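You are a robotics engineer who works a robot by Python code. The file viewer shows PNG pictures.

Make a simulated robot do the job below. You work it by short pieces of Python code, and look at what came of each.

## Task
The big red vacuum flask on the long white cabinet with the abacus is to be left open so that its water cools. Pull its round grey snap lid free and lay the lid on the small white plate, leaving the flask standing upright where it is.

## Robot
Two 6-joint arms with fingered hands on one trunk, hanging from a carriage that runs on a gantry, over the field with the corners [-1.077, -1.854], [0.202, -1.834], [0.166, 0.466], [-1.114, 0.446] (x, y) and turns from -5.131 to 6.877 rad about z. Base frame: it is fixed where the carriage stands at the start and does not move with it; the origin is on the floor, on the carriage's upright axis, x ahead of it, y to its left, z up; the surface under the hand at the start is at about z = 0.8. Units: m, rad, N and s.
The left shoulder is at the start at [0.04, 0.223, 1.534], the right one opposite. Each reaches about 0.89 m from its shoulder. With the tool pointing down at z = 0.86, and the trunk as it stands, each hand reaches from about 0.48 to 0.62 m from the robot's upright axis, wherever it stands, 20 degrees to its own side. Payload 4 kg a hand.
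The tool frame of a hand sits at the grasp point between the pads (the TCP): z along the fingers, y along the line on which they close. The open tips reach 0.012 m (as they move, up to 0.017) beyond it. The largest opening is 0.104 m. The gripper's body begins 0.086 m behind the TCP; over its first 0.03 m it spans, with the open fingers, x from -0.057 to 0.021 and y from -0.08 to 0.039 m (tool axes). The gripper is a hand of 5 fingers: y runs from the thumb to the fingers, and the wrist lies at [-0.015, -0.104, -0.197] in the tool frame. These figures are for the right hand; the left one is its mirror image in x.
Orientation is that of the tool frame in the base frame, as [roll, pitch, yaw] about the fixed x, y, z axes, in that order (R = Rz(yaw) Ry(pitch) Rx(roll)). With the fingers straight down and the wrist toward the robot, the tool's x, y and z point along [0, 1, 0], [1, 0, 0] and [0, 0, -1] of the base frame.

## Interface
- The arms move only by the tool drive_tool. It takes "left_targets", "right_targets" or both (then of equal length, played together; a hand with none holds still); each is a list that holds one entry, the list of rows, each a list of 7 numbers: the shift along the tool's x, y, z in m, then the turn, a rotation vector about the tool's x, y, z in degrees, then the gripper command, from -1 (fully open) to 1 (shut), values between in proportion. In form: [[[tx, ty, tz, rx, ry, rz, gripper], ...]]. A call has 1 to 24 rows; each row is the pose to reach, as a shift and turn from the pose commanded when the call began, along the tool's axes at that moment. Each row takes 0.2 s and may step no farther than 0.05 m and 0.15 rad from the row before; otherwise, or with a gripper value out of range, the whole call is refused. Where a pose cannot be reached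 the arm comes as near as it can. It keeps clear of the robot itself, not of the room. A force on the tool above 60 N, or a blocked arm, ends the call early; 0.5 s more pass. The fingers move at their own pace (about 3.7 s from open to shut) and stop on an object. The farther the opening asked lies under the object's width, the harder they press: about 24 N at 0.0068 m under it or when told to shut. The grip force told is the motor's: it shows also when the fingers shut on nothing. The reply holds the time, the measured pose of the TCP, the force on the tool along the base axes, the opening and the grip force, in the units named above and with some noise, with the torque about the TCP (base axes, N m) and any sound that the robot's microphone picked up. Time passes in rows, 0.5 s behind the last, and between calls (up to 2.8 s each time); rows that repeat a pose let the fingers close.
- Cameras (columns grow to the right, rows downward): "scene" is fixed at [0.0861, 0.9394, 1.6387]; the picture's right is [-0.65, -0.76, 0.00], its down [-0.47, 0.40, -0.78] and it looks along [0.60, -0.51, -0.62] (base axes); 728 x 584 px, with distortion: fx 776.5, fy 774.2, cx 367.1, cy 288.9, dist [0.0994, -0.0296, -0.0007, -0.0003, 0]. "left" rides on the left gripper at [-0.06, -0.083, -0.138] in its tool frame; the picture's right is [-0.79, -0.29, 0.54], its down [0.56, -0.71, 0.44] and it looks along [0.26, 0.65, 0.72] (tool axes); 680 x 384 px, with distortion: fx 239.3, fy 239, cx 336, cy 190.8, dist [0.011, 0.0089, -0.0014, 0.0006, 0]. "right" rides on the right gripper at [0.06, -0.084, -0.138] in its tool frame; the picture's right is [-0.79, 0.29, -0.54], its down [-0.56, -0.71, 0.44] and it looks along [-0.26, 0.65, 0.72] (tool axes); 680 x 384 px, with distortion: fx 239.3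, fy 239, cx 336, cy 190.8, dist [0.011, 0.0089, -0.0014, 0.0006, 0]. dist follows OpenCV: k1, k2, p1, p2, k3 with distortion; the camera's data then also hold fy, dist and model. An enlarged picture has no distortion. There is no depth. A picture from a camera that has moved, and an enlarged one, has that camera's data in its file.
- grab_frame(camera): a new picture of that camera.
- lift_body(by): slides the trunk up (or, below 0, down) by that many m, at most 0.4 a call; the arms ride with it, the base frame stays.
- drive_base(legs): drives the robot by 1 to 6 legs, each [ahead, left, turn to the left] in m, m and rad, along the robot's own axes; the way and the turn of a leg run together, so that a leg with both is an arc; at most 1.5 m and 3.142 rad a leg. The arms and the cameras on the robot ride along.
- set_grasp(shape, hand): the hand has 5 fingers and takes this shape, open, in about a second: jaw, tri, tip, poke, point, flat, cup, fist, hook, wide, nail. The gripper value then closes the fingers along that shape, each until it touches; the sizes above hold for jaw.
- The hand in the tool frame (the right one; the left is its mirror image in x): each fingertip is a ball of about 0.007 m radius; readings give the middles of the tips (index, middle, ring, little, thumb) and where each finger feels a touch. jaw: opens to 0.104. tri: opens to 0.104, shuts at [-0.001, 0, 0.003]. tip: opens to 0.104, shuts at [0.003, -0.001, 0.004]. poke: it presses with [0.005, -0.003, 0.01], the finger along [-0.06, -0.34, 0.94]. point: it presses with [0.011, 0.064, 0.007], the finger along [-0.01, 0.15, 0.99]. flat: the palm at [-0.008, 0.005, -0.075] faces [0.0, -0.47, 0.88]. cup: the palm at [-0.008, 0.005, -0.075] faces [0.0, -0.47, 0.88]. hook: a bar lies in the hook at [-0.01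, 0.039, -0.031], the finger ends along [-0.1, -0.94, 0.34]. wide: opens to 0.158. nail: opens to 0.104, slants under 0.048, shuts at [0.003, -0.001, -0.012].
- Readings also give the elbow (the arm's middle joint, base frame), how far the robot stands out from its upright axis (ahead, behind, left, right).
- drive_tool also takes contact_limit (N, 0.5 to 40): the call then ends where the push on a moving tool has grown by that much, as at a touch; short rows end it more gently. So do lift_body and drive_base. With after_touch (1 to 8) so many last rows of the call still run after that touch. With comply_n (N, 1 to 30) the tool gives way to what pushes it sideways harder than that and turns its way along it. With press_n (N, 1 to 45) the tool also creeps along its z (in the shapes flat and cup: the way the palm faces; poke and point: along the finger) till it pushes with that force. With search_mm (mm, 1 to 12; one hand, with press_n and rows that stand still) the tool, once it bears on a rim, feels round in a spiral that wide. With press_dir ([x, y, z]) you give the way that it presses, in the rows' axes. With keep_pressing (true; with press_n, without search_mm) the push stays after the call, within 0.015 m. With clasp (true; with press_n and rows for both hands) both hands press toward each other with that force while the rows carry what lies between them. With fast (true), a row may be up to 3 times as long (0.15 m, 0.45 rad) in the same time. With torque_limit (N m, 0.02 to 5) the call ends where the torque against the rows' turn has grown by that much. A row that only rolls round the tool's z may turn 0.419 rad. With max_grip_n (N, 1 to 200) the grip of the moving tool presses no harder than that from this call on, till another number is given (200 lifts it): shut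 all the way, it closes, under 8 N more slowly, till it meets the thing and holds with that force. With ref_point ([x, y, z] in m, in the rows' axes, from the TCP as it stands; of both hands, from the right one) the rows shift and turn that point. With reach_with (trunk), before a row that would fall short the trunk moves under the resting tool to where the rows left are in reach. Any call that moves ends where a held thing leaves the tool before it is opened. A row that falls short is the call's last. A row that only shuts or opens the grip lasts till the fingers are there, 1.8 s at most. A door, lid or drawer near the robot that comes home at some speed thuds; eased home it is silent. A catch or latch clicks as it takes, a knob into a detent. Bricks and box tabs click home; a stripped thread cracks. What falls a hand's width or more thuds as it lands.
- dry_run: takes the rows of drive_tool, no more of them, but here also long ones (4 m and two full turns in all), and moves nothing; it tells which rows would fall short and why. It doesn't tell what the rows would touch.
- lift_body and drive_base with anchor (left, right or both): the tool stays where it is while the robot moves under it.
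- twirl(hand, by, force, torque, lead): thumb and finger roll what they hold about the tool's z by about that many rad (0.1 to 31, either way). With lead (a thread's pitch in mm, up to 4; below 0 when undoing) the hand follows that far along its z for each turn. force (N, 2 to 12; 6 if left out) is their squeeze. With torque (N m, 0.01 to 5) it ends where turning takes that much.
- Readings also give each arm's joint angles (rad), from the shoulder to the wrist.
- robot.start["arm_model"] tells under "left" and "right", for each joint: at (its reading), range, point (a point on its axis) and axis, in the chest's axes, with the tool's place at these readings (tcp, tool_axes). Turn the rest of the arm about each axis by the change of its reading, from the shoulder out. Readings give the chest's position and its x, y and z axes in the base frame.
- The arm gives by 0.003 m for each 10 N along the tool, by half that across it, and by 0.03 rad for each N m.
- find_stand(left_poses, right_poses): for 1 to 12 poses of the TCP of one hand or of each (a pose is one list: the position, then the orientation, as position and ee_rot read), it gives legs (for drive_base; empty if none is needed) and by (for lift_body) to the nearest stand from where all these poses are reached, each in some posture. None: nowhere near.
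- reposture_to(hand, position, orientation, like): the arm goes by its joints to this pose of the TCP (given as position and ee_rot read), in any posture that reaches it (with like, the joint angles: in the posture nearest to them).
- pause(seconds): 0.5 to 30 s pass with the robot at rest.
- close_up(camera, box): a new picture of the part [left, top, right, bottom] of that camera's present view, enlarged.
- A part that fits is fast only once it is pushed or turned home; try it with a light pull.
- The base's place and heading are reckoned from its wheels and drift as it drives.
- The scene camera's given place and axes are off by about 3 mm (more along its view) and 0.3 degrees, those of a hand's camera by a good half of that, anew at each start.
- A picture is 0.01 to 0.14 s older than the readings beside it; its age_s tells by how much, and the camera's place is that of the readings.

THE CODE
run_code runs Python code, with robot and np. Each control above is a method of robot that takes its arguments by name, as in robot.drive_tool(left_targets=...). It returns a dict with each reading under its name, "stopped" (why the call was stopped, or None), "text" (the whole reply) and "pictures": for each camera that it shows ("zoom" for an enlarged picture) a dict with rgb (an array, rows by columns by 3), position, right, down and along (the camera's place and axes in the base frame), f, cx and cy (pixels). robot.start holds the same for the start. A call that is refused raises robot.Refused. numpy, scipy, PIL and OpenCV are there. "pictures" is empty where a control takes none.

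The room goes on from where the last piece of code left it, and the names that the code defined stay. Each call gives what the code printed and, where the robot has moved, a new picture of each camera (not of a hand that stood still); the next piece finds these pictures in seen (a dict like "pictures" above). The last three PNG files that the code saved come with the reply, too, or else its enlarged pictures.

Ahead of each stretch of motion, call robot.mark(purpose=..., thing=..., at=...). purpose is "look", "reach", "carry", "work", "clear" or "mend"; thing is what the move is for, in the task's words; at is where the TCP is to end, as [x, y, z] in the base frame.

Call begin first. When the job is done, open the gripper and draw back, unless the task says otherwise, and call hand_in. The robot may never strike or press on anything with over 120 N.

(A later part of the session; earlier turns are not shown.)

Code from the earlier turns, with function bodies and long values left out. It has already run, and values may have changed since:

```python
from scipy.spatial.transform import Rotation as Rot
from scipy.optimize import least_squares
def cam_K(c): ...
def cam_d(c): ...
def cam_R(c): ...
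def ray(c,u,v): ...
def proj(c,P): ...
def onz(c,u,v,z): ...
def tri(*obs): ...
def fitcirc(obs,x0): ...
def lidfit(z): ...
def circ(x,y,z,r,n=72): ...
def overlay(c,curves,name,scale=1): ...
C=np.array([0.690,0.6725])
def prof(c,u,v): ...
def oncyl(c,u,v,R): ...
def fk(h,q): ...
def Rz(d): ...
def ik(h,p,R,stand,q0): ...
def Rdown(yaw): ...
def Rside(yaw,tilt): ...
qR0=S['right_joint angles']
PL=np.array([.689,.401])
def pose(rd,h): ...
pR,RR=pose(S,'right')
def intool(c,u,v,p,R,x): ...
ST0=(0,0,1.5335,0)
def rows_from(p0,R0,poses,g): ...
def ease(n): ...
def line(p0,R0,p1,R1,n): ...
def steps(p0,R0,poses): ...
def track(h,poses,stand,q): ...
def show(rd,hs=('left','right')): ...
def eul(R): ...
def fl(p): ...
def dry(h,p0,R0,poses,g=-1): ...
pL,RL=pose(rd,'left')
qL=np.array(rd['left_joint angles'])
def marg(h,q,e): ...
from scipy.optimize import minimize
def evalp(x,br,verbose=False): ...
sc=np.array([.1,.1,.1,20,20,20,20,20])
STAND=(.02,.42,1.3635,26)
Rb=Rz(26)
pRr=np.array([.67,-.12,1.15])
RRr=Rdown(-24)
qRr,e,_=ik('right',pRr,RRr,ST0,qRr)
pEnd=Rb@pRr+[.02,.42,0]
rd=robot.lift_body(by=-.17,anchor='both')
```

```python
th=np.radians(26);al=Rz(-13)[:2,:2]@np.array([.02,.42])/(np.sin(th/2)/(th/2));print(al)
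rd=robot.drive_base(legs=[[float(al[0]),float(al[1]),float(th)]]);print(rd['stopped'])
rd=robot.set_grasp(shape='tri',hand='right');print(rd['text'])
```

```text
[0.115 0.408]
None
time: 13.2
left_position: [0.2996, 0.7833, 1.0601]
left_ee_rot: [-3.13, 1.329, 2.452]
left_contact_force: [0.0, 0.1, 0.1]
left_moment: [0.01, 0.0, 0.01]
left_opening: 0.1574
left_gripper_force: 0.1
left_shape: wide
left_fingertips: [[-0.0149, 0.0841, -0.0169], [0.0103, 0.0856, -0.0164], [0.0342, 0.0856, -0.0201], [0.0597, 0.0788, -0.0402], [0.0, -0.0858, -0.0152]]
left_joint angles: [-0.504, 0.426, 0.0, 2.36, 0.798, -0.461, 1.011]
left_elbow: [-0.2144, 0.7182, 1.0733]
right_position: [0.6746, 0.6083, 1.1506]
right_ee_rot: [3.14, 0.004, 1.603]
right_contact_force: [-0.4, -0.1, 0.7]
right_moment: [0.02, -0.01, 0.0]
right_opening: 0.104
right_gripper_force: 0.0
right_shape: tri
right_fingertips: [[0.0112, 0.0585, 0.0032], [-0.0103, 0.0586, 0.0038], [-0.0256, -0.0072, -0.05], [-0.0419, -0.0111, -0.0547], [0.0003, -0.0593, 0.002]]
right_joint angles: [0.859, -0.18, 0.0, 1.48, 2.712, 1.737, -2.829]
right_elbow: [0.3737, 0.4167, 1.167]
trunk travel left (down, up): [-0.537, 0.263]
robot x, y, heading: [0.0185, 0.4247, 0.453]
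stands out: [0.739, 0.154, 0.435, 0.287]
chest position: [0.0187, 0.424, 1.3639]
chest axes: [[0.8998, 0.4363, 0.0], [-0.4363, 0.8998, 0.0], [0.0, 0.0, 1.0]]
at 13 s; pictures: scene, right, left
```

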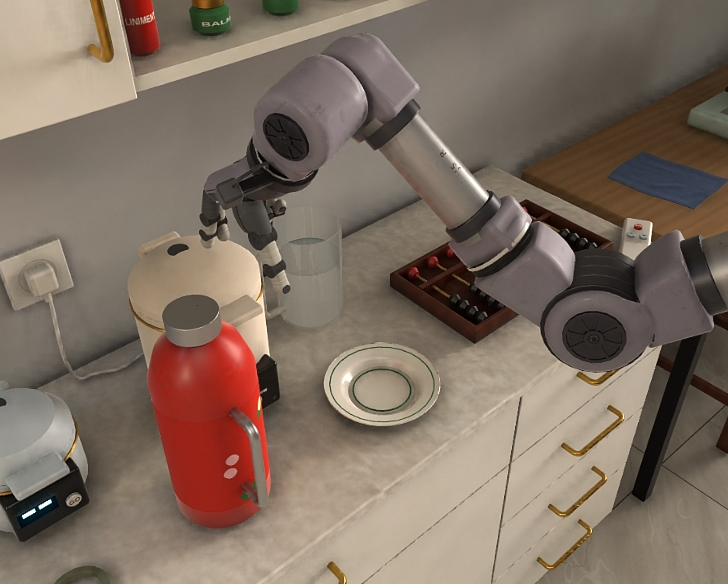

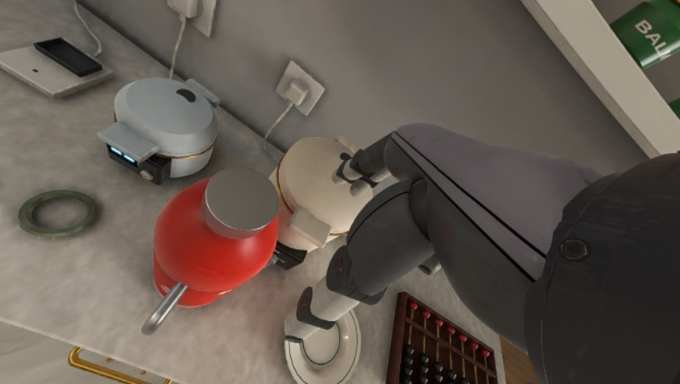

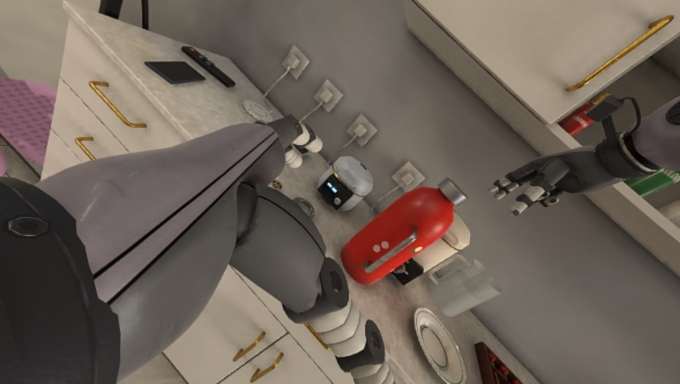

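```python
R2=seen['right'];L2=seen['left'];S2=seen['scene']
ZA=robot.close_up(camera='right',box=[130,150,390,384])['pictures']['zoom']
ZB=robot.close_up(camera='right',box=[165,160,315,245])['pictures']['zoom']
ZC=robot.close_up(camera='left',box=[310,170,530,294])['pictures']['zoom']
def flaskc(c): return [circ(*c,1.106,.0293),circ(*c,1.082,.0293),circ(*c,1.0,.06),circ(*c,.802,.06)]
overlay(ZA,flaskc(C)+[circ(*PL,.806,.042),circ(*PL,.821,.0763)],'o1.png',1.5)
overlay(ZB,flaskc(C)[:2],'o2.png',1.5)
overlay(ZC,flaskc(C),'o3.png',1.5)
pR,RR=pose(rd,'right');pL,RL=pose(rd,'left')
print(proj(S2,np.array([pR+RR@np.array(t) for t in rd['right_fingertips']])))
```

```text
[[206.643 244.13 ]
 [223.241 237.036]
 [265.828 215.472]
 [280.499 207.387]
 [280.121 288.73 ]]
at 13 s; pictures: o1.png, o2.png, o3.png
```

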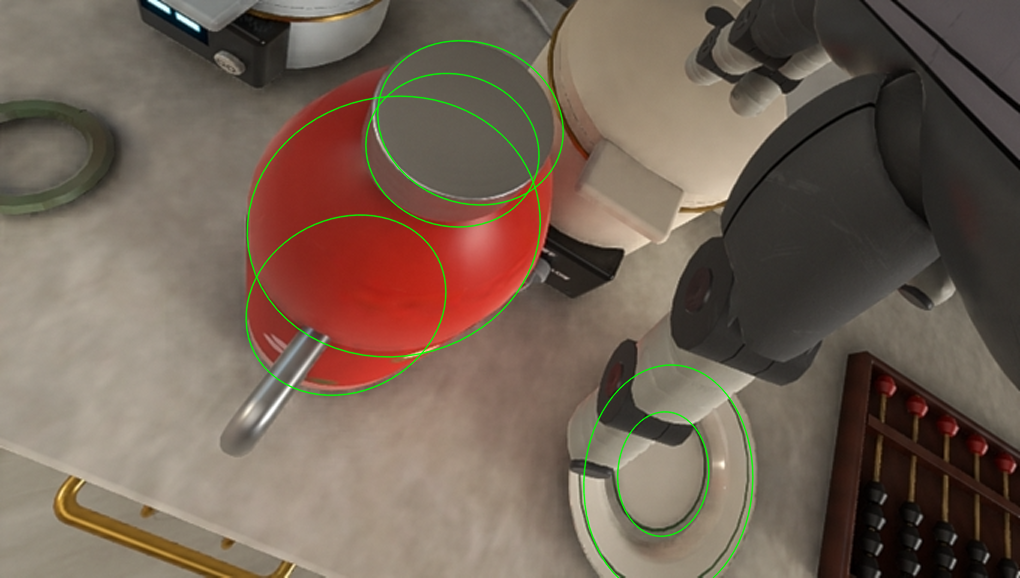

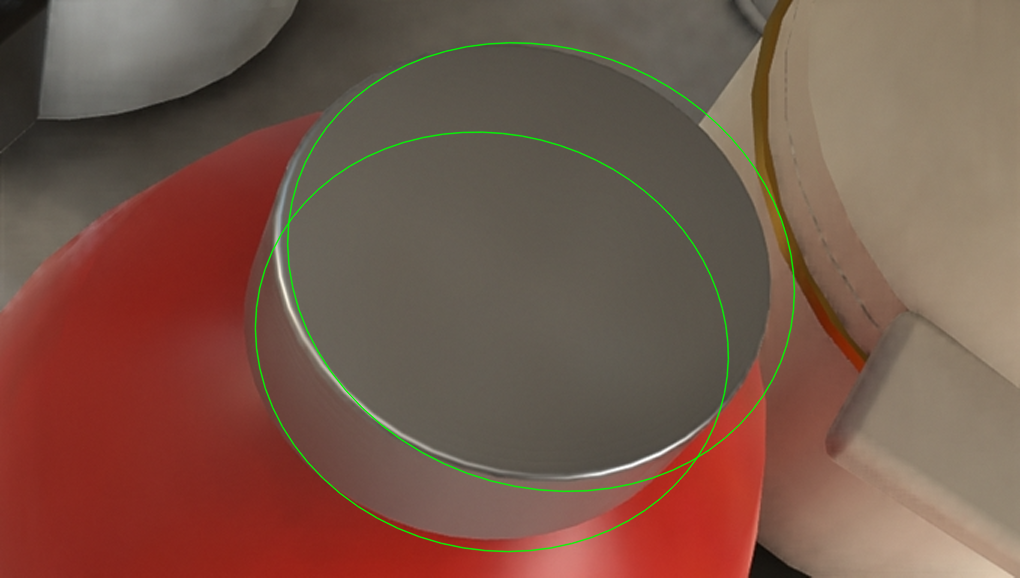

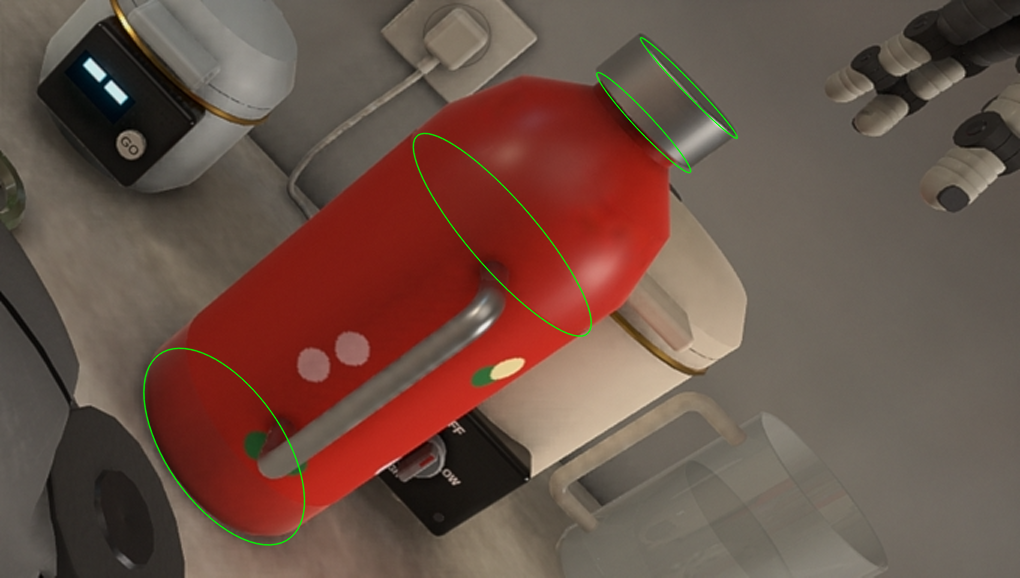

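```python
pts=np.array([(276,240),(500,44),(770,280),(560,479),(700,125),(320,115),(715,418),(370,420)])/1.5
for z in (1.104,1.106,1.108):
    W=np.array([onz(ZB,u,v,z) for u,v in pts]);s=least_squares(lambda x:np.hypot(W[:,0]-x[0],W[:,1]-x[1])-x[2],[.69,.67,.03]);print(z,s.x.round(4).tolist())
C=np.array([.690,.6745])
RLg=Rside(-58,10);zt=RLg[:,2];pLg=np.r_[C,1.029]+.003*zt
def bez(p0,R0,ctrl,p1,R1,n,rot_end=1.):
    P=[np.array(p0)]+[np.array(c) for c in ctrl]+[np.array(p1)]
    from scipy.special import comb
    k=len(P)-1;u=np.linspace(0,1,400)
    B=sum(comb(k,i)*((1-u)**(k-i)*u**i)[:,None]*P[i] for i in range(k+1))
    sl=np.r_[0,np.cumsum(np.linalg.norm(np.diff(B,axis=0),axis=1))];sl/=sl[-1]
    rv=Rot.from_matrix(R0.T@R1).as_rotvec()
    return [(np.array([np.interp(s,sl,B[:,j]) for j in range(3)]),R0@Rot.from_rotvec(rv*min(1,s/rot_end)).as_matrix()) for s in ease(n)]
pLp=pLg-.05*zt
pathL=bez(pL,RL,[pLg-.16*zt],pLp,RLg,15,.85)
RRg=Rdown(4)
pathR=line(pR,RR,np.r_[C,1.135],RRg,15)
print(steps(pL,RL,pathL))
STAND=(.0187,.424,1.3635,25.9)
track('left',pathL[::2]+[(pLg,RLg)],STAND,rd['left_joint angles'])
tips=np.array(rd['left_fingertips'])
print([round(float(min(np.linalg.norm((p+R@t)[:2]-C) for t in tips)),3) for p,R in pathL])
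print(robot.dry_run(left_targets=rows_from(pL,RL,pathL+[(pLg,RLg)]*3,-1),right_targets=rows_from(pR,RR,pathR+[pathR[-1],(np.r_[C,1.094],RRg),(np.r_[C,1.15],RRg)],-1))['text'])
```

```text
1.104 [0.6902, 0.6745, 0.0287]
1.106 [0.6891, 0.6745, 0.0284]
1.108 [0.688, 0.6744, 0.0281]
(np.float64(0.03222329779358843), 0.03119612914116)
   [0.315 0.784 1.06 ] [-0.439  0.395  0.     2.333  0.837 -0.517  0.971] 0.0 [-0.197  0.714  1.063] [0.099 0.834 1.092]
   [0.358 0.787 1.059] [-0.275  0.302  0.     2.24   0.905 -0.65   0.874] 0.0 [-0.141  0.708  1.039] [0.145 0.845 1.09 ]
   [0.414 0.788 1.058] [-0.087  0.196  0.     2.093  0.953 -0.773  0.768] 0.0 [-0.071  0.703  1.025] [0.204 0.857 1.086]
   [0.477 0.786 1.056] [ 0.103  0.1    0.     1.894  0.991 -0.853  0.655] 0.0 [0.001 0.701 1.026] [0.27  0.868 1.082]
   [0.54  0.778 1.053] [ 0.287  0.022  0.     1.654  1.033 -0.884  0.53 ] 0.0 [0.068 0.704 1.042] [0.339 0.873 1.076]
   [0.598 0.763 1.048] [ 0.456 -0.04   0.     1.391  1.089 -0.877  0.391] 0.0 [0.124 0.708 1.068] [0.402 0.869 1.069]
   [0.642 0.739 1.043] [ 0.581 -0.1    0.     1.168  1.122 -0.832  0.276] 0.0 [0.164 0.705 1.094] [0.449 0.851 1.062]
   [0.665 0.714 1.037] [ 0.634 -0.154  0.     1.055  1.116 -0.778  0.218] 0.0 [0.183 0.693 1.107] [0.473 0.825 1.057]
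   [0.692 0.672 1.028] [ 0.695 -0.226  0.     0.905  1.127 -0.694  0.13 ] 0.0 [0.205 0.677 1.125] [0.499 0.784 1.048]
[0.376, 0.358, 0.337, 0.313, 0.288, 0.262, 0.236, 0.211, 0.188, 0.167, 0.149, 0.134, 0.122, 0.112, 0.104]
every row is in reach
left fingertips at the last pose, as now bent (base frame): [[0.756, 0.729, 1.045], [0.755, 0.732, 1.021], [0.751, 0.739, 0.999], [0.731, 0.755, 0.976], [0.612, 0.639, 1.031]]
right fingertips at the last pose, as now bent (base frame): [[0.746, 0.689, 1.146], [0.749, 0.668, 1.145], [0.684, 0.647, 1.2], [0.682, 0.631, 1.205], [0.631, 0.669, 1.148]]
at 13 s; pictures: scene
```

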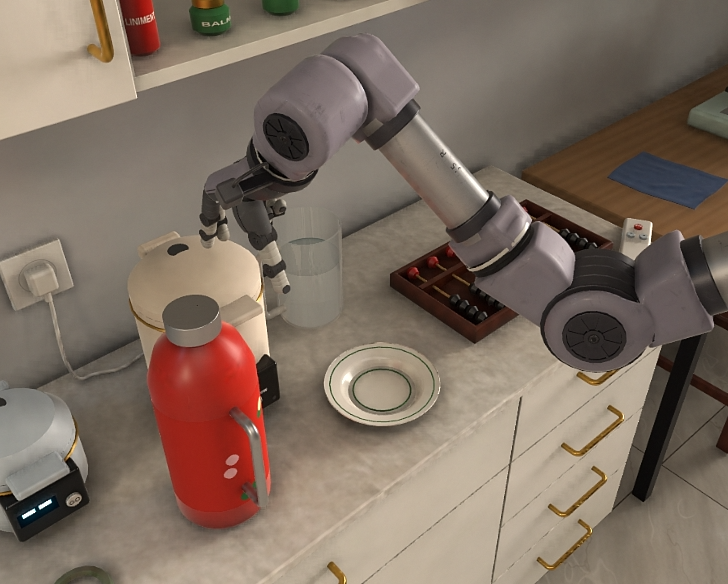

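```python
robot.mark(purpose='reach',thing='red vacuum flask',at=fl(pLg))
rd=robot.drive_tool(left_targets=rows_from(pL,RL,pathL,-1),right_targets=rows_from(pR,RR,pathR,-.6));print(rd['text'])
```

```text
time: 17.3
left_position: [0.6662, 0.7135, 1.0387]
left_ee_rot: [3.125, 1.392, 2.117]
left_contact_force: [0.7, 0.2, -0.8]
left_moment: [0.01, 0.01, 0.05]
left_opening: 0.1575
left_gripper_force: 0.1
left_shape: wide
left_fingertips: [[-0.0149, 0.0841, -0.0169], [0.0103, 0.0856, -0.0164], [0.0342, 0.0856, -0.0201], [0.0597, 0.0788, -0.0402], [0.0, -0.0858, -0.0152]]
left_joint angles: [0.63, -0.155, 0.0, 1.063, 1.108, -0.775, 0.22]
left_elbow: [0.1828, 0.6913, 1.1065]
right_position: [0.69, 0.6724, 1.1344]
right_ee_rot: [-3.135, 0.002, 1.64]
right_contact_force: [0.0, 0.2, 0.6]
right_moment: [0.03, -0.04, -0.02]
right_opening: 0.0824
right_gripper_force: 0.1
right_shape: tri
right_fingertips: [[0.0095, 0.0483, 0.0037], [-0.01, 0.0502, 0.0042], [-0.0259, -0.0071, -0.0558], [-0.0419, -0.0095, -0.0608], [0.0005, -0.0499, 0.0034]]
right_joint angles: [0.988, -0.241, 0.0, 1.148, 2.695, 1.566, -2.728]
right_elbow: [0.383, 0.4446, 1.2054]
left joints allow a turn about the tool's z of: [0.349, -1.396]
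right joints allow a turn about the tool's z of: [0.698, -0.175]
trunk travel left (down, up): [-0.537, 0.263]
robot x, y, heading: [0.0185, 0.4247, 0.453]
stands out: [0.804, 0.094, 0.286, 0.29]
chest position: [0.0188, 0.424, 1.3639]
chest axes: [[0.8998, 0.4363, 0.0], [-0.4363, 0.8998, 0.0], [0.0, 0.0, 1.0]]
at 17 s; pictures: scene, right, left
```

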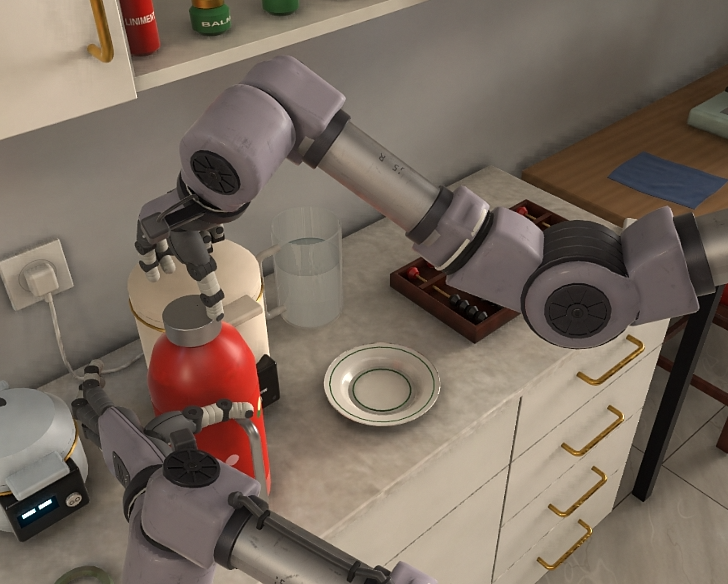

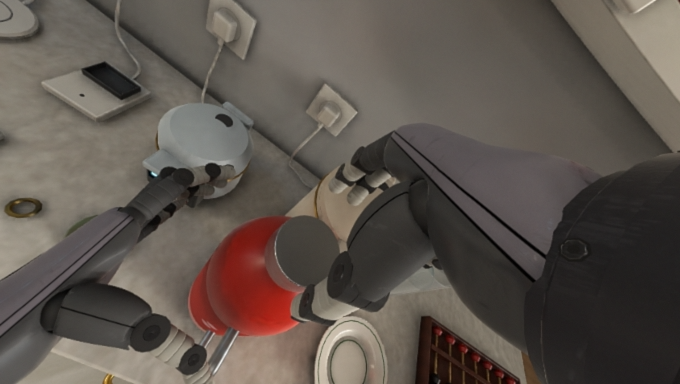

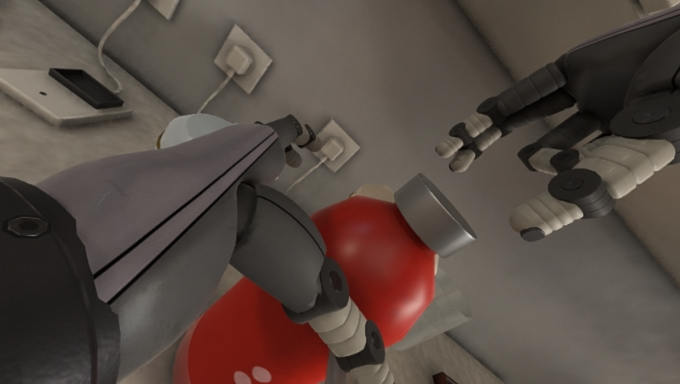

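```python
R3=seen['right'];L3=seen['left'];S3=seen['scene']
ZA=robot.close_up(camera='right',box=[30,150,444,384])['pictures']['zoom']
ZC=robot.close_up(camera='left',box=[260,100,640,315])['pictures']['zoom']
ZD=robot.close_up(camera='scene',box=[60,230,320,480])['pictures']['zoom']
pR,RR=pose(rd,'right');pL,RL=pose(rd,'left')
def tipsW(rd):
    return [np.atleast_2d(pose(rd,h)[0]+pose(rd,h)[1]@np.array(t)) for h in ('left','right') for t in rd[h+'_fingertips']]
overlay(ZA,flaskc(C)+tipsW(rd),'o1.png',1.5);overlay(ZC,flaskc(C)[:3]+tipsW(rd),'o2.png',1.5);overlay(ZD,flaskc(C)[:3]+tipsW(rd),'o3.png',1.2)
```

```text
at 17 s; pictures: o1.png, o2.png, o3.png
```

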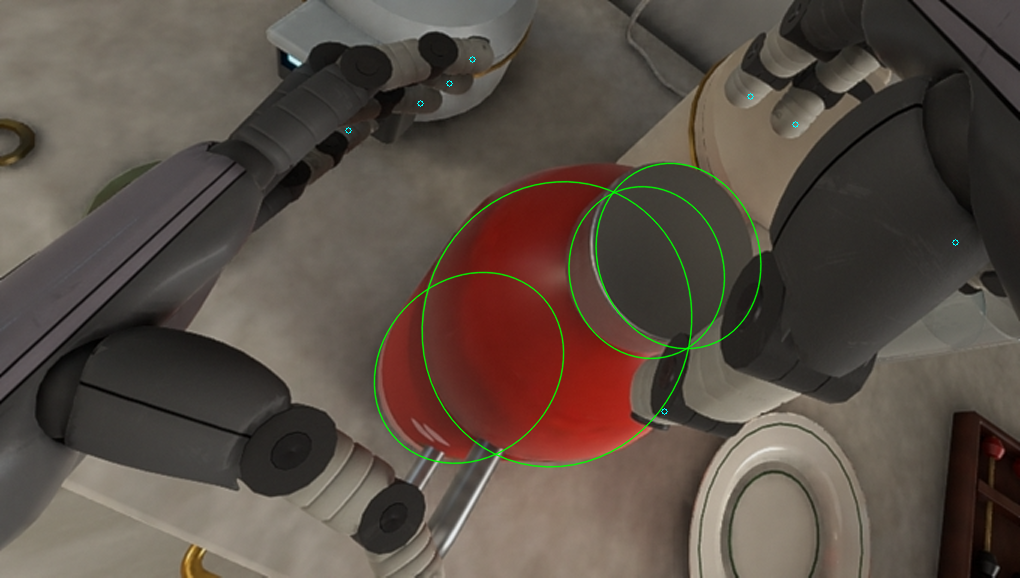

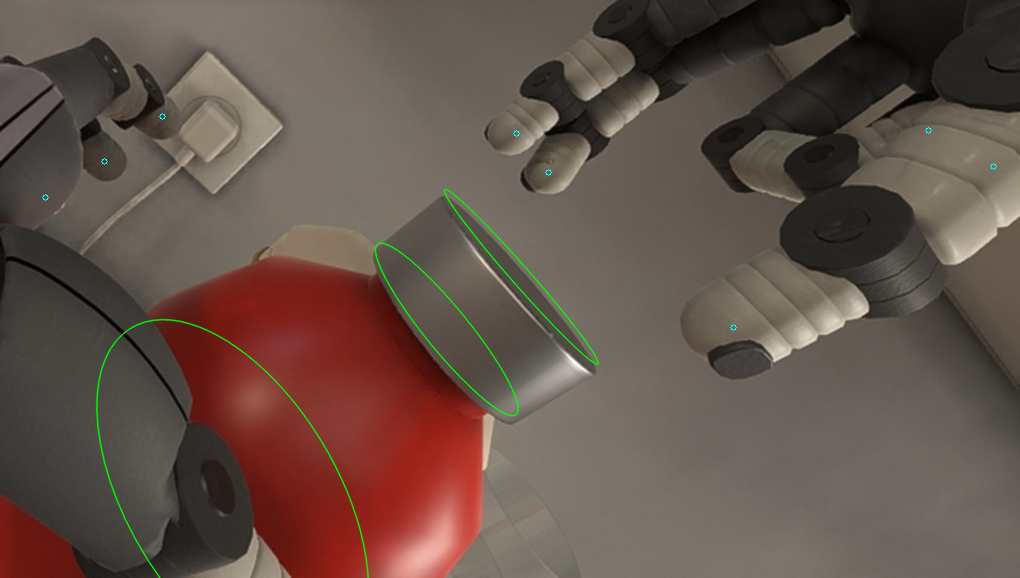

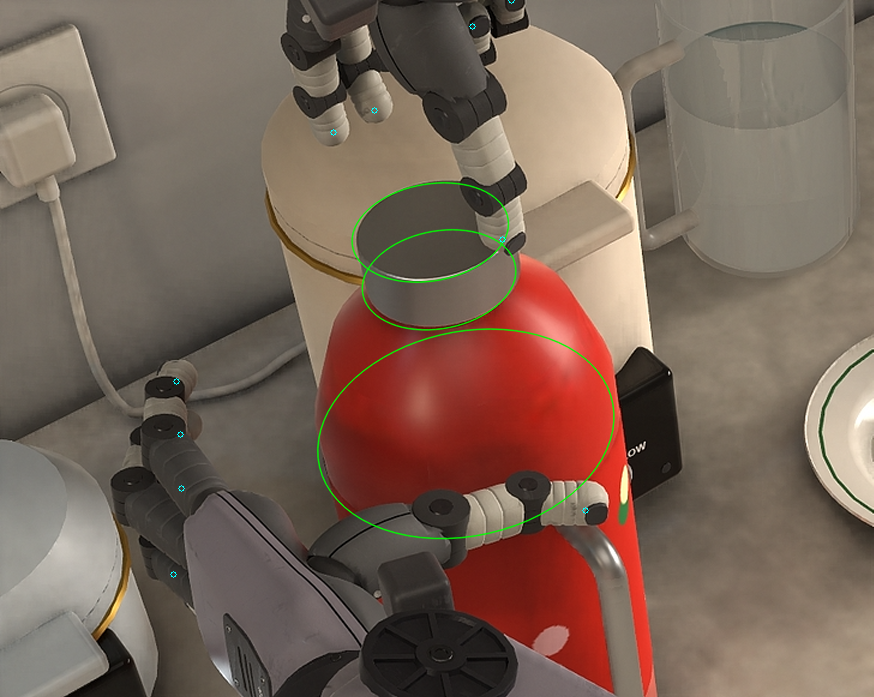

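```python
C=np.array([.6897,.6745]);pLg=np.r_[C,1.028]+.003*zt
robot.mark(purpose='reach',thing='red vacuum flask',at=fl(pLg))
pathL=line(pL,RL,pLg,RLg,7)
rd=robot.drive_tool(left_targets=rows_from(pL,RL,pathL,-.85),contact_limit=4);show(rd,('left',))
if rd['stopped'] is None:
    rd=robot.drive_tool(left_targets=[[[0,0,0,0,0,0,1]]*2],max_grip_n=10);print(rd['text'])
```

```text
stopped: None t 19.8
left {'position': [0.6885, 0.6722, 1.0266], 'ee_rot': [-3.107, 1.397, 2.165], 'contact_force': [-1.8, 0.1, 0.8], 'moment': [0.01, 0.03, -0.02], 'opening': 0.1466, 'gripper_force': 0.1, 'shape': 'wide', 'fingertips': [[-0.0137, 0.0794, -0.0109], [0.0101, 0.08, -0.0117], [0.0329, 0.0798, -0.0142], [0.0589, 0.0745, -0.0345], [-0.0001, -0.0818, -0.0129]], 'touch': [None, None, None, None, [-0.0012, -0.0481, -0.0318]], 'joint angles': [0.688, -0.223, 0.0, 0.908, 1.131, -0.695, 0.129], 'elbow': [0.2038, 0.6742, 1.1219]}
[0.0185, 0.4247, 0.453] [0.0185, 0.4242, 1.3639]
time: 22.1
left_position: [0.6896, 0.674, 1.0271]
left_ee_rot: [3.115, 1.392, 2.102]
left_contact_force: [-1.6, 3.0, 1.9]
left_mean force: [-1.6, 1.53, 1.07]
left_moment: [0.09, -0.09, 0.19]
left_opening: 0.126
left_gripper_force: 9.8
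left_shape: wide
left_fingertips: [[-0.0111, 0.0594, 0.0024], [0.0104, 0.0643, 0.0007], [0.0313, 0.0619, -0.001], [0.0549, 0.0576, -0.0199], [-0.0007, -0.0775, -0.0091]]
left_touch: [[-0.0096, 0.0473, -0.0218], [0.01, 0.0585, 0.0022], [0.0314, 0.0568, -0.0006], [0.0538, 0.0513, -0.021], [-0.0026, -0.0488, -0.0309]]
left_joint angles: [0.689, -0.222, 0.0, 0.908, 1.133, -0.696, 0.122]
left_elbow: [0.2045, 0.675, 1.1257]
right_position: [0.6898, 0.6729, 1.1344]
right_ee_rot: [-3.135, 0.0, 1.64]
right_contact_force: [-0.1, 1.4, -1.2]
right_mean force: [-0.18, 0.09, -0.1]
right_moment: [0.0, -0.02, 0.02]
right_opening: 0.0824
right_gripper_force: 0.0
right_shape: tri
right_fingertips: [[0.0095, 0.0483, 0.0037], [-0.01, 0.0502, 0.0042], [-0.0259, -0.0071, -0.0558], [-0.0419, -0.0095, -0.0608], [0.0005, -0.0499, 0.0034]]
right_joint angles: [0.988, -0.241, 0.0, 1.148, 2.695, 1.566, -2.728]
right_elbow: [0.38, 0.4462, 1.2086]
left joints allow a turn about the tool's z of: [0.175, -1.222]
trunk travel left (down, up): [-0.537, 0.263]
robot x, y, heading: [0.0185, 0.4247, 0.453]
stands out: [0.79, 0.094, 0.29, 0.29]
chest position: [0.0186, 0.4244, 1.3639]
chest axes: [[0.8998, 0.4363, 0.0], [-0.4363, 0.8998, 0.0004], [0.0002, -0.0004, 1.0]]
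at 22 s; pictures: scene, left
```

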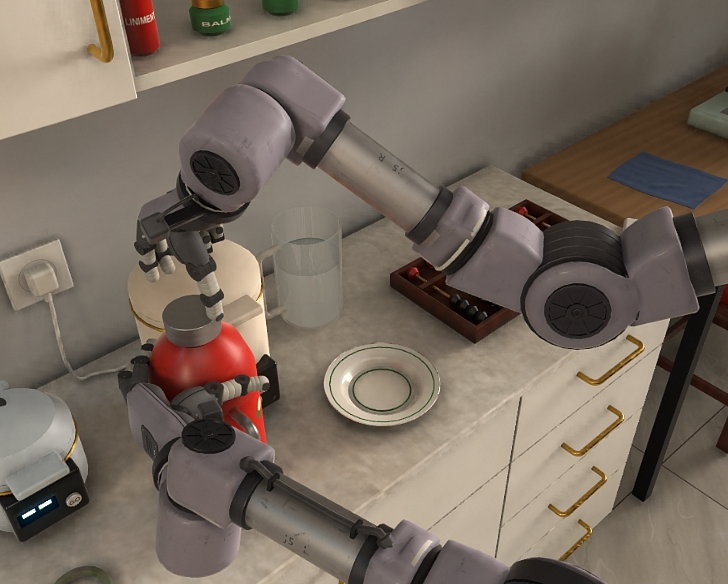

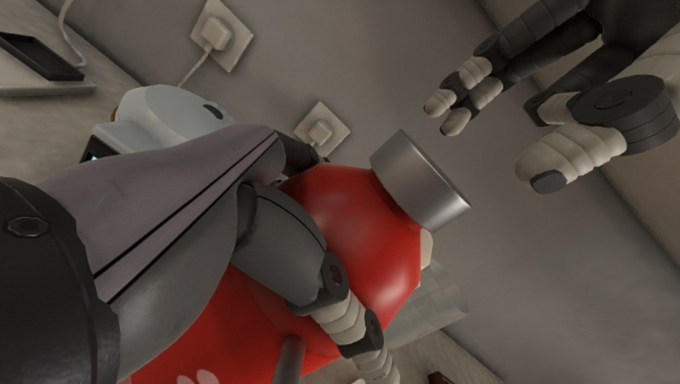

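```python
pR,RR=pose(rd,'right')
pRg=np.r_[C,1.0945]
robot.mark(purpose='reach',thing='round grey snap lid',at=fl(pRg))
pathR=line(pR,RR,pRg,RRg,6)
rd=robot.drive_tool(left_targets=[[[0,0,0,0,0,0,1]]*6],right_targets=rows_from(pR,RR,pathR,-.6),max_grip_n=20);print(rd['text'])
ZA=robot.close_up(camera='right',box=[200,150,500,384])['pictures']['zoom']
ZC=robot.close_up(camera='left',box=[300,70,600,240])['pictures']['zoom']
ZD=robot.close_up(camera='scene',box=[100,250,300,420])['pictures']['zoom']
overlay(ZA,flaskc(C)[:1]+tipsW(rd),'o1.png',1.2);overlay(ZC,flaskc(C)[:2]+tipsW(rd),'o2.png',1.2);overlay(ZD,flaskc(C)[:3]+tipsW(rd),'o3.png',1)
```

```text
time: 23.8
left_position: [0.6904, 0.6741, 1.0277]
left_ee_rot: [3.138, 1.393, 2.122]
left_contact_force: [0.8, 1.8, 2.9]
left_moment: [0.14, -0.02, 0.01]
left_opening: 0.1055
left_gripper_force: 20.0
left_shape: wide
left_fingertips: [[-0.011, 0.055, 0.0031], [0.0104, 0.0611, 0.0028], [0.0311, 0.0591, 0.0005], [0.0548, 0.0544, -0.0175], [-0.0015, -0.066, -0.0009]]
left_touch: [[-0.0084, 0.0511, 0.0002], [0.0105, 0.0568, 0.0034], [0.0315, 0.0562, 0.0007], [0.0539, 0.0487, -0.0188], [0.0009, -0.0601, -0.0023]]
left_joint angles: [0.695, -0.222, 0.0, 0.902, 1.134, -0.7, 0.122]
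left_elbow: [0.2064, 0.6797, 1.128]
right_position: [0.6907, 0.6775, 1.0941]
right_ee_rot: [3.136, 0.0, 1.639]
right_contact_force: [0.0, 0.1, -0.4]
right_moment: [-0.02, -0.01, -0.02]
right_opening: 0.0824
right_gripper_force: 0.1
right_shape: tri
right_fingertips: [[0.0095, 0.0483, 0.0037], [-0.01, 0.0502, 0.0042], [-0.0259, -0.0071, -0.0558], [-0.0419, -0.0095, -0.0608], [0.0005, -0.0499, 0.0034]]
right_joint angles: [0.927, -0.244, 0.0, 1.126, 2.679, 1.477, -2.702]
right_elbow: [0.3731, 0.4399, 1.1895]
left joints allow a turn about the tool's z of: [0.175, -1.222]
right joints allow a turn about the tool's z of: [0.698, -0.175]
trunk travel left (down, up): [-0.537, 0.263]
robot x, y, heading: [0.0185, 0.4247, 0.453]
stands out: [0.788, 0.094, 0.289, 0.29]
chest position: [0.019, 0.4243, 1.3639]
chest axes: [[0.8998, 0.4362, 0.0005], [-0.4362, 0.8998, 0.0002], [-0.0003, -0.0004, 1.0]]
at 24 s; pictures: scene, right, left, o1.png, o2.png, o3.png
```

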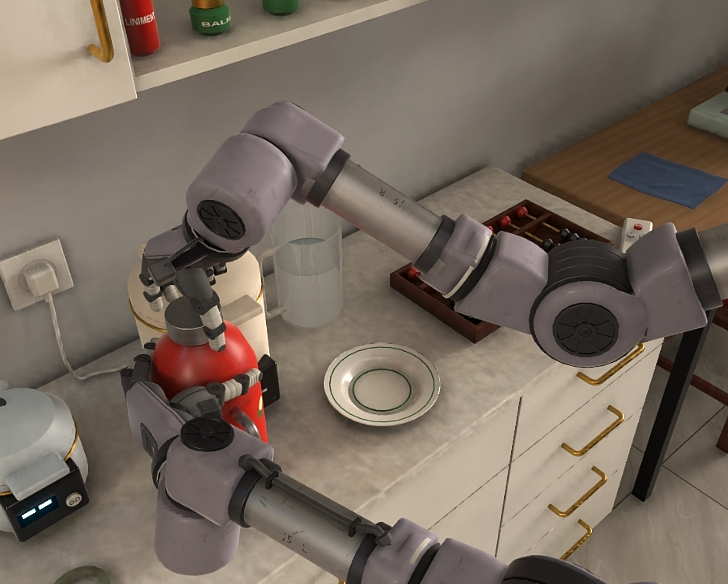

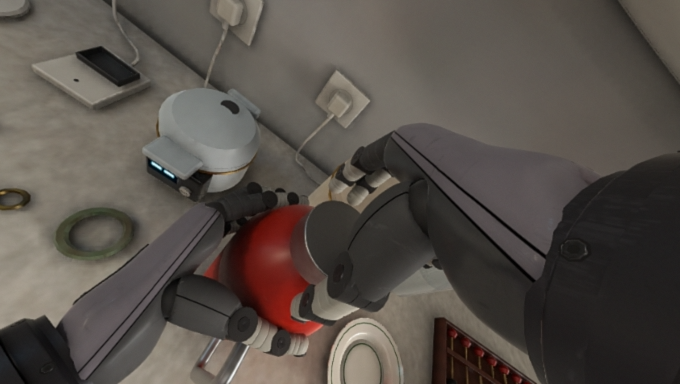

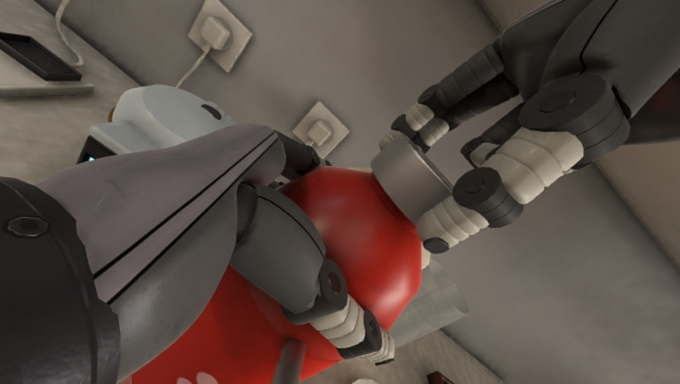

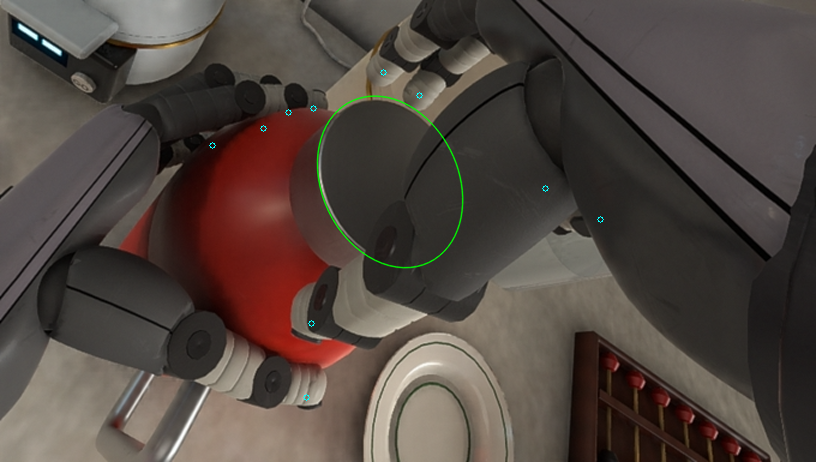

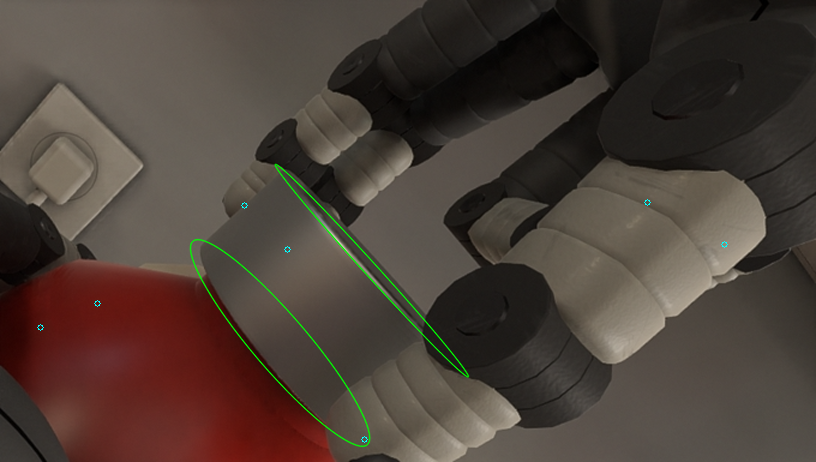

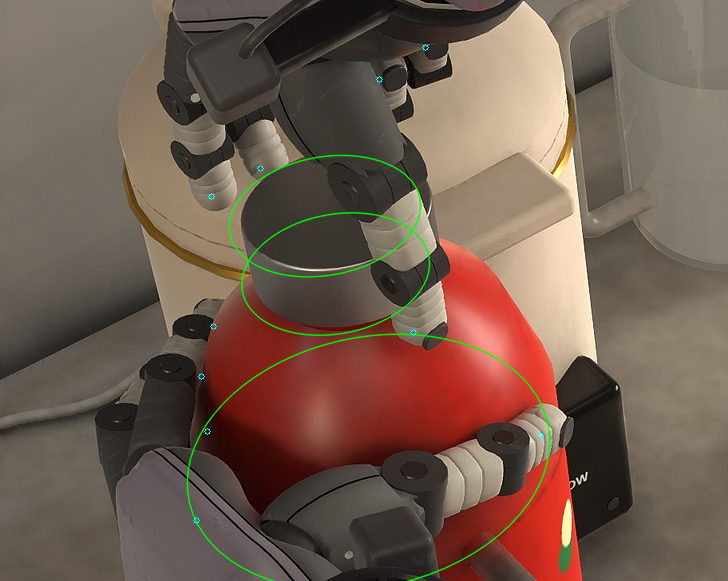

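```python
pts=np.array([(321,165),(330,125),(372,99),(410,107),(430,124),(335,215),(362,250)])/1.2
W=np.array([onz(ZA,u,v,1.105) for u,v in pts]);s=least_squares(lambda x:np.hypot(W[:,0]-x[0],W[:,1]-x[1])-.0285,[.69,.67]);print(s.x.round(4).tolist(),np.abs(s.fun).max())
assert np.linalg.norm(s.x-C)<.005
C2=s.x
pR,RR=pose(rd,'right');pRg=np.r_[C2,1.0945]
robot.mark(purpose='reach',thing='round grey snap lid',at=fl(pRg))
rd=robot.drive_tool(right_targets=rows_from(pR,RR,[(pRg,RR)]*4,[-.45,-.35,1,1]),max_grip_n=30);print(rd['text'])
```

```text
[0.6905, 0.6737] 0.0006257447795038236
time: 27.0
left_position: [0.6908, 0.6725, 1.0275]
left_ee_rot: [3.13, 1.394, 2.115]
left_contact_force: [-1.5, 0.9, 3.5]
left_mean force: [0.9, 1.27, 3.33]
left_moment: [0.15, 0.03, 0.08]
left_opening: 0.1061
left_gripper_force: 20.2
left_shape: wide
left_fingertips: [[-0.011, 0.0541, 0.0029], [0.0105, 0.0599, 0.0031], [0.0316, 0.0571, 0.0009], [0.0548, 0.0544, -0.0175], [0.0, -0.0666, -0.0017]]
left_touch: [[-0.0092, 0.0497, 0.0008], [0.009, 0.0552, 0.004], [0.0307, 0.0543, 0.0021], [0.0537, 0.048, -0.0186], [0.0012, -0.0621, -0.0033]]
left_joint angles: [0.695, -0.223, 0.0, 0.902, 1.134, -0.698, 0.122]
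left_elbow: [0.208, 0.6775, 1.1233]
right_position: [0.6892, 0.672, 1.0958]
right_ee_rot: [3.136, 0.0, 1.639]
right_contact_force: [1.6, -0.3, 0.4]
right_mean force: [0.64, -0.27, 0.19]
right_moment: [-0.03, 0.0, -0.02]
right_opening: 0.0459
right_gripper_force: 24.5
right_shape: tri
right_fingertips: [[0.0086, 0.0286, 0.0044], [-0.0094, 0.0288, 0.0045], [-0.0268, -0.0077, -0.0615], [-0.0423, -0.0103, -0.0671], [-0.0015, -0.037, 0.003]]
right_touch: [[0.0082, 0.0253, 0.0035], [-0.009, 0.0251, 0.0042], -, -, [-0.001, -0.0323, 0.003]]
right_joint angles: [0.916, -0.239, 0.0, 1.15, 2.683, 1.489, -2.712]
right_elbow: [0.3725, 0.4389, 1.1828]
right joints allow a turn about the tool's z of: [0.698, -0.175]
trunk travel left (down, up): [-0.537, 0.263]
robot x, y, heading: [0.0185, 0.4247, 0.453]
stands out: [0.787, 0.094, 0.289, 0.29]
chest position: [0.019, 0.4242, 1.3639]
chest axes: [[0.8998, 0.4363, 0.0004], [-0.4363, 0.8998, 0.0001], [-0.0003, -0.0002, 1.0]]
at 27 s; pictures: scene, right
```

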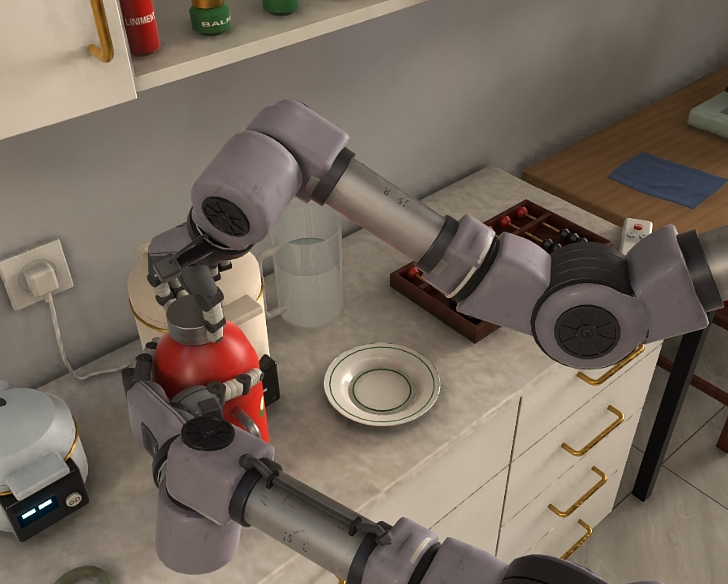

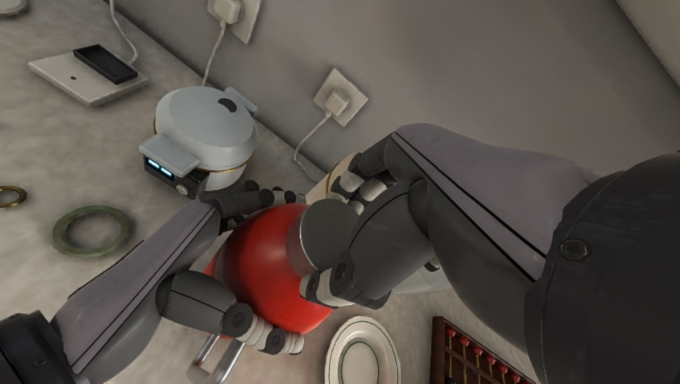

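```python
pR,RR=pose(rd,'right');pGrip=pR.copy();RGrip=RR.copy()
robot.mark(purpose='work',thing='round grey snap lid',at=fl(pR+[0,0,.02]))
rd=robot.drive_tool(right_targets=[[[0,0,-.002*i,0,0,0,1] for i in range(1,11)]]);print(rd['text'])
ZC=robot.close_up(camera='left',box=[280,70,600,250])['pictures']['zoom']
ZD=robot.close_up(camera='scene',box=[100,240,300,410])['pictures']['zoom']
```

```text
time: 30.2
left_position: [0.6909, 0.6726, 1.0276]
left_ee_rot: [3.14, 1.394, 2.127]
left_contact_force: [-0.9, 1.4, 4.1]
left_moment: [0.14, 0.02, 0.05]
left_opening: 0.1056
left_gripper_force: 20.0
left_shape: wide
left_fingertips: [[-0.0105, 0.0541, 0.0035], [0.0105, 0.0604, 0.0043], [0.0316, 0.0571, 0.0009], [0.0548, 0.0544, -0.0175], [0.0, -0.0666, -0.0017]]
left_touch: [[-0.0094, 0.0504, 0.0005], [0.0102, 0.0551, 0.0039], [0.0307, 0.0539, 0.0019], [0.0538, 0.0485, -0.019], [0.001, -0.0617, -0.0029]]
left_joint angles: [0.695, -0.223, 0.0, 0.902, 1.133, -0.696, 0.122]
left_elbow: [0.208, 0.6775, 1.1233]
right_position: [0.6888, 0.6699, 1.1139]
right_ee_rot: [3.137, -0.001, 1.639]
right_contact_force: [0.3, -0.2, -0.3]
right_moment: [0.0, -0.04, -0.02]
right_opening: 0.0448
right_gripper_force: 24.0
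right_shape: tri
right_fingertips: [[0.0086, 0.0286, 0.0044], [-0.0099, 0.027, 0.0042], [-0.0265, -0.0049, -0.066], [-0.0432, -0.0072, -0.0699], [0.0004, -0.0375, 0.0031]]
right_touch: [[0.008, 0.0249, 0.0037], [-0.0085, 0.0224, 0.0039], -, -, [0.0015, -0.032, 0.0031]]
right_joint angles: [0.939, -0.241, 0.0, 1.169, 2.684, 1.527, -2.726]
right_elbow: [0.375, 0.4377, 1.1931]
right joints allow a turn about the tool's z of: [0.698, -0.175]
trunk travel left (down, up): [-0.537, 0.263]
robot x, y, heading: [0.0185, 0.4247, 0.453]
stands out: [0.787, 0.094, 0.29, 0.29]
chest position: [0.0189, 0.4242, 1.3639]
chest axes: [[0.8998, 0.4363, 0.0003], [-0.4363, 0.8998, 0.0001], [-0.0002, -0.0003, 1.0]]
heard: pop
at 30 s; pictures: scene, right, 066_zoom.png, 067_zoom.png
```

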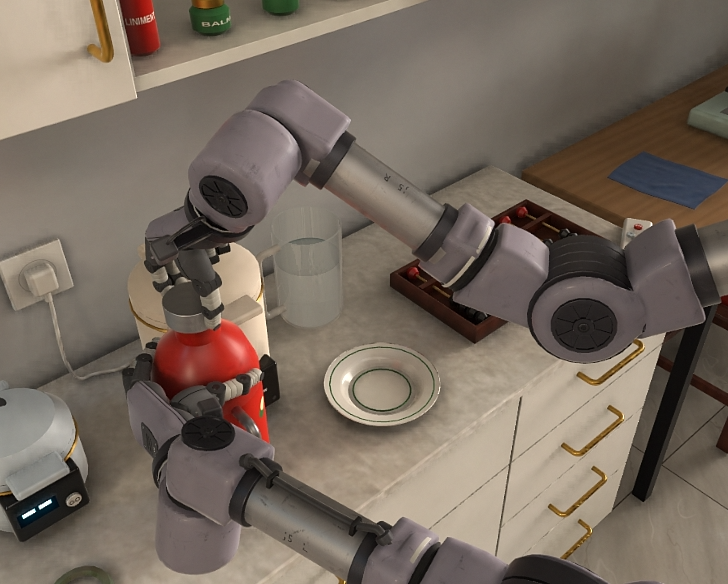

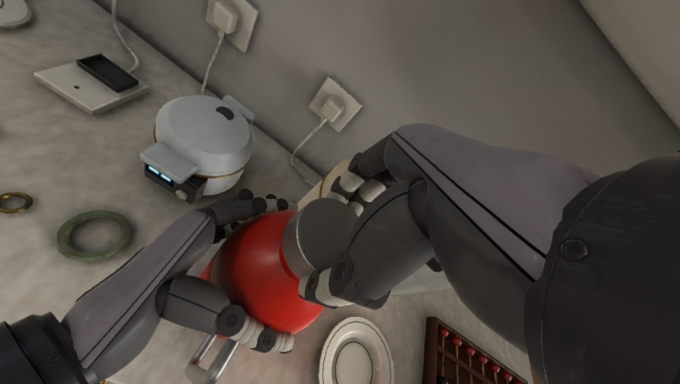

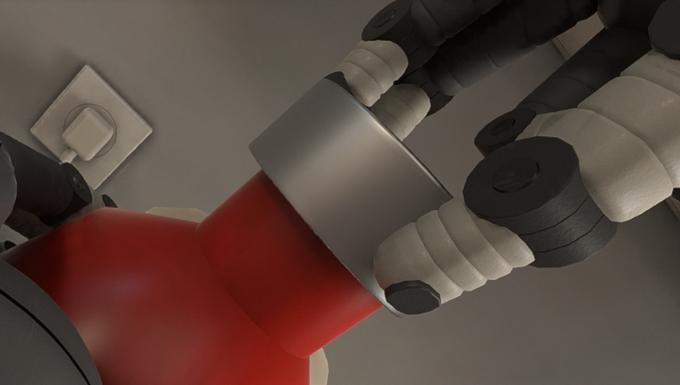

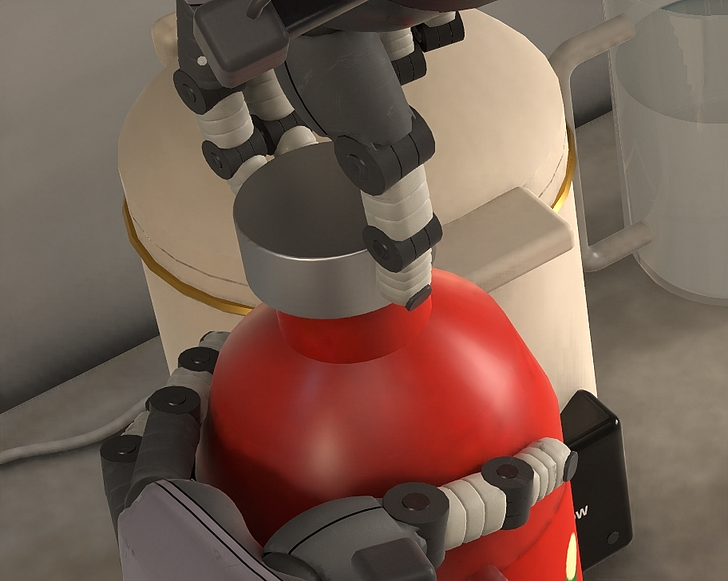

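```python
pR,RR=pose(rd,'right')
robot.mark(purpose='work',thing='round grey snap lid',at=fl(pR+[0,0,.026]))
rd=robot.drive_tool(right_targets=rows_from(pR,RR,line(pR,RR,pR+[0,.0005,.026],RR,5),1));show(rd)
ZC=robot.close_up(camera='left',box=[300,60,620,240])['pictures']['zoom']
ZD=robot.close_up(camera='scene',box=[100,230,300,400])['pictures']['zoom']
ZA=robot.close_up(camera='right',box=[230,180,450,384])['pictures']['zoom']
```

```text
stopped: None t 31.7
left {'position': [0.6909, 0.6726, 1.0276], 'ee_rot': [3.131, 1.39, 2.116], 'contact_force': [-0.9, 0.8, 4.1], 'moment': [0.13, 0.03, 0.09], 'opening': 0.1054, 'gripper_force': 20.0, 'shape': 'wide', 'fingertips': [[-0.0105, 0.0541, 0.0035], [0.0105, 0.0604, 0.0043], [0.0316, 0.0571, 0.0009], [0.0545, 0.0555, -0.018], [0.0, -0.0666, -0.0017]], 'touch': [[-0.009, 0.0494, 0.0009], [0.0097, 0.0552, 0.004], [0.0312, 0.0535, 0.0022], [0.0541, 0.0485, -0.0176], [0.0011, -0.0616, -0.0029]], 'joint angles': [0.695, -0.223, 0.0, 0.902, 1.133, -0.696, 0.122], 'elbow': [0.208, 0.6775, 1.1233]}
right {'position': [0.6897, 0.672, 1.1411], 'ee_rot': [3.137, -0.001, 1.639], 'contact_force': [0.7, 0.3, 0.2], 'moment': [0.02, -0.01, 0.01], 'opening': 0.0448, 'gripper_force': 24.2, 'shape': 'tri', 'fingertips': [[0.0086, 0.0286, 0.0044], [-0.0099, 0.027, 0.0042], [-0.0265, -0.0049, -0.066], [-0.0432, -0.0072, -0.0699], [0.0004, -0.0375, 0.0031]], 'touch': [[0.0078, 0.0249, 0.0033], [-0.009, 0.0234, 0.0035], None, None, [0.0015, -0.0326, 0.003]], 'joint angles': [0.979, -0.244, 0.0, 1.18, 2.686, 1.576, -2.738], 'elbow': [0.3803, 0.4452, 1.2023]}
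[0.0185, 0.4247, 0.453] [0.0189, 0.4242, 1.3639]
at 32 s; pictures: scene, right, 070_zoom.png, 071_zoom.png, 072_zoom.png
```

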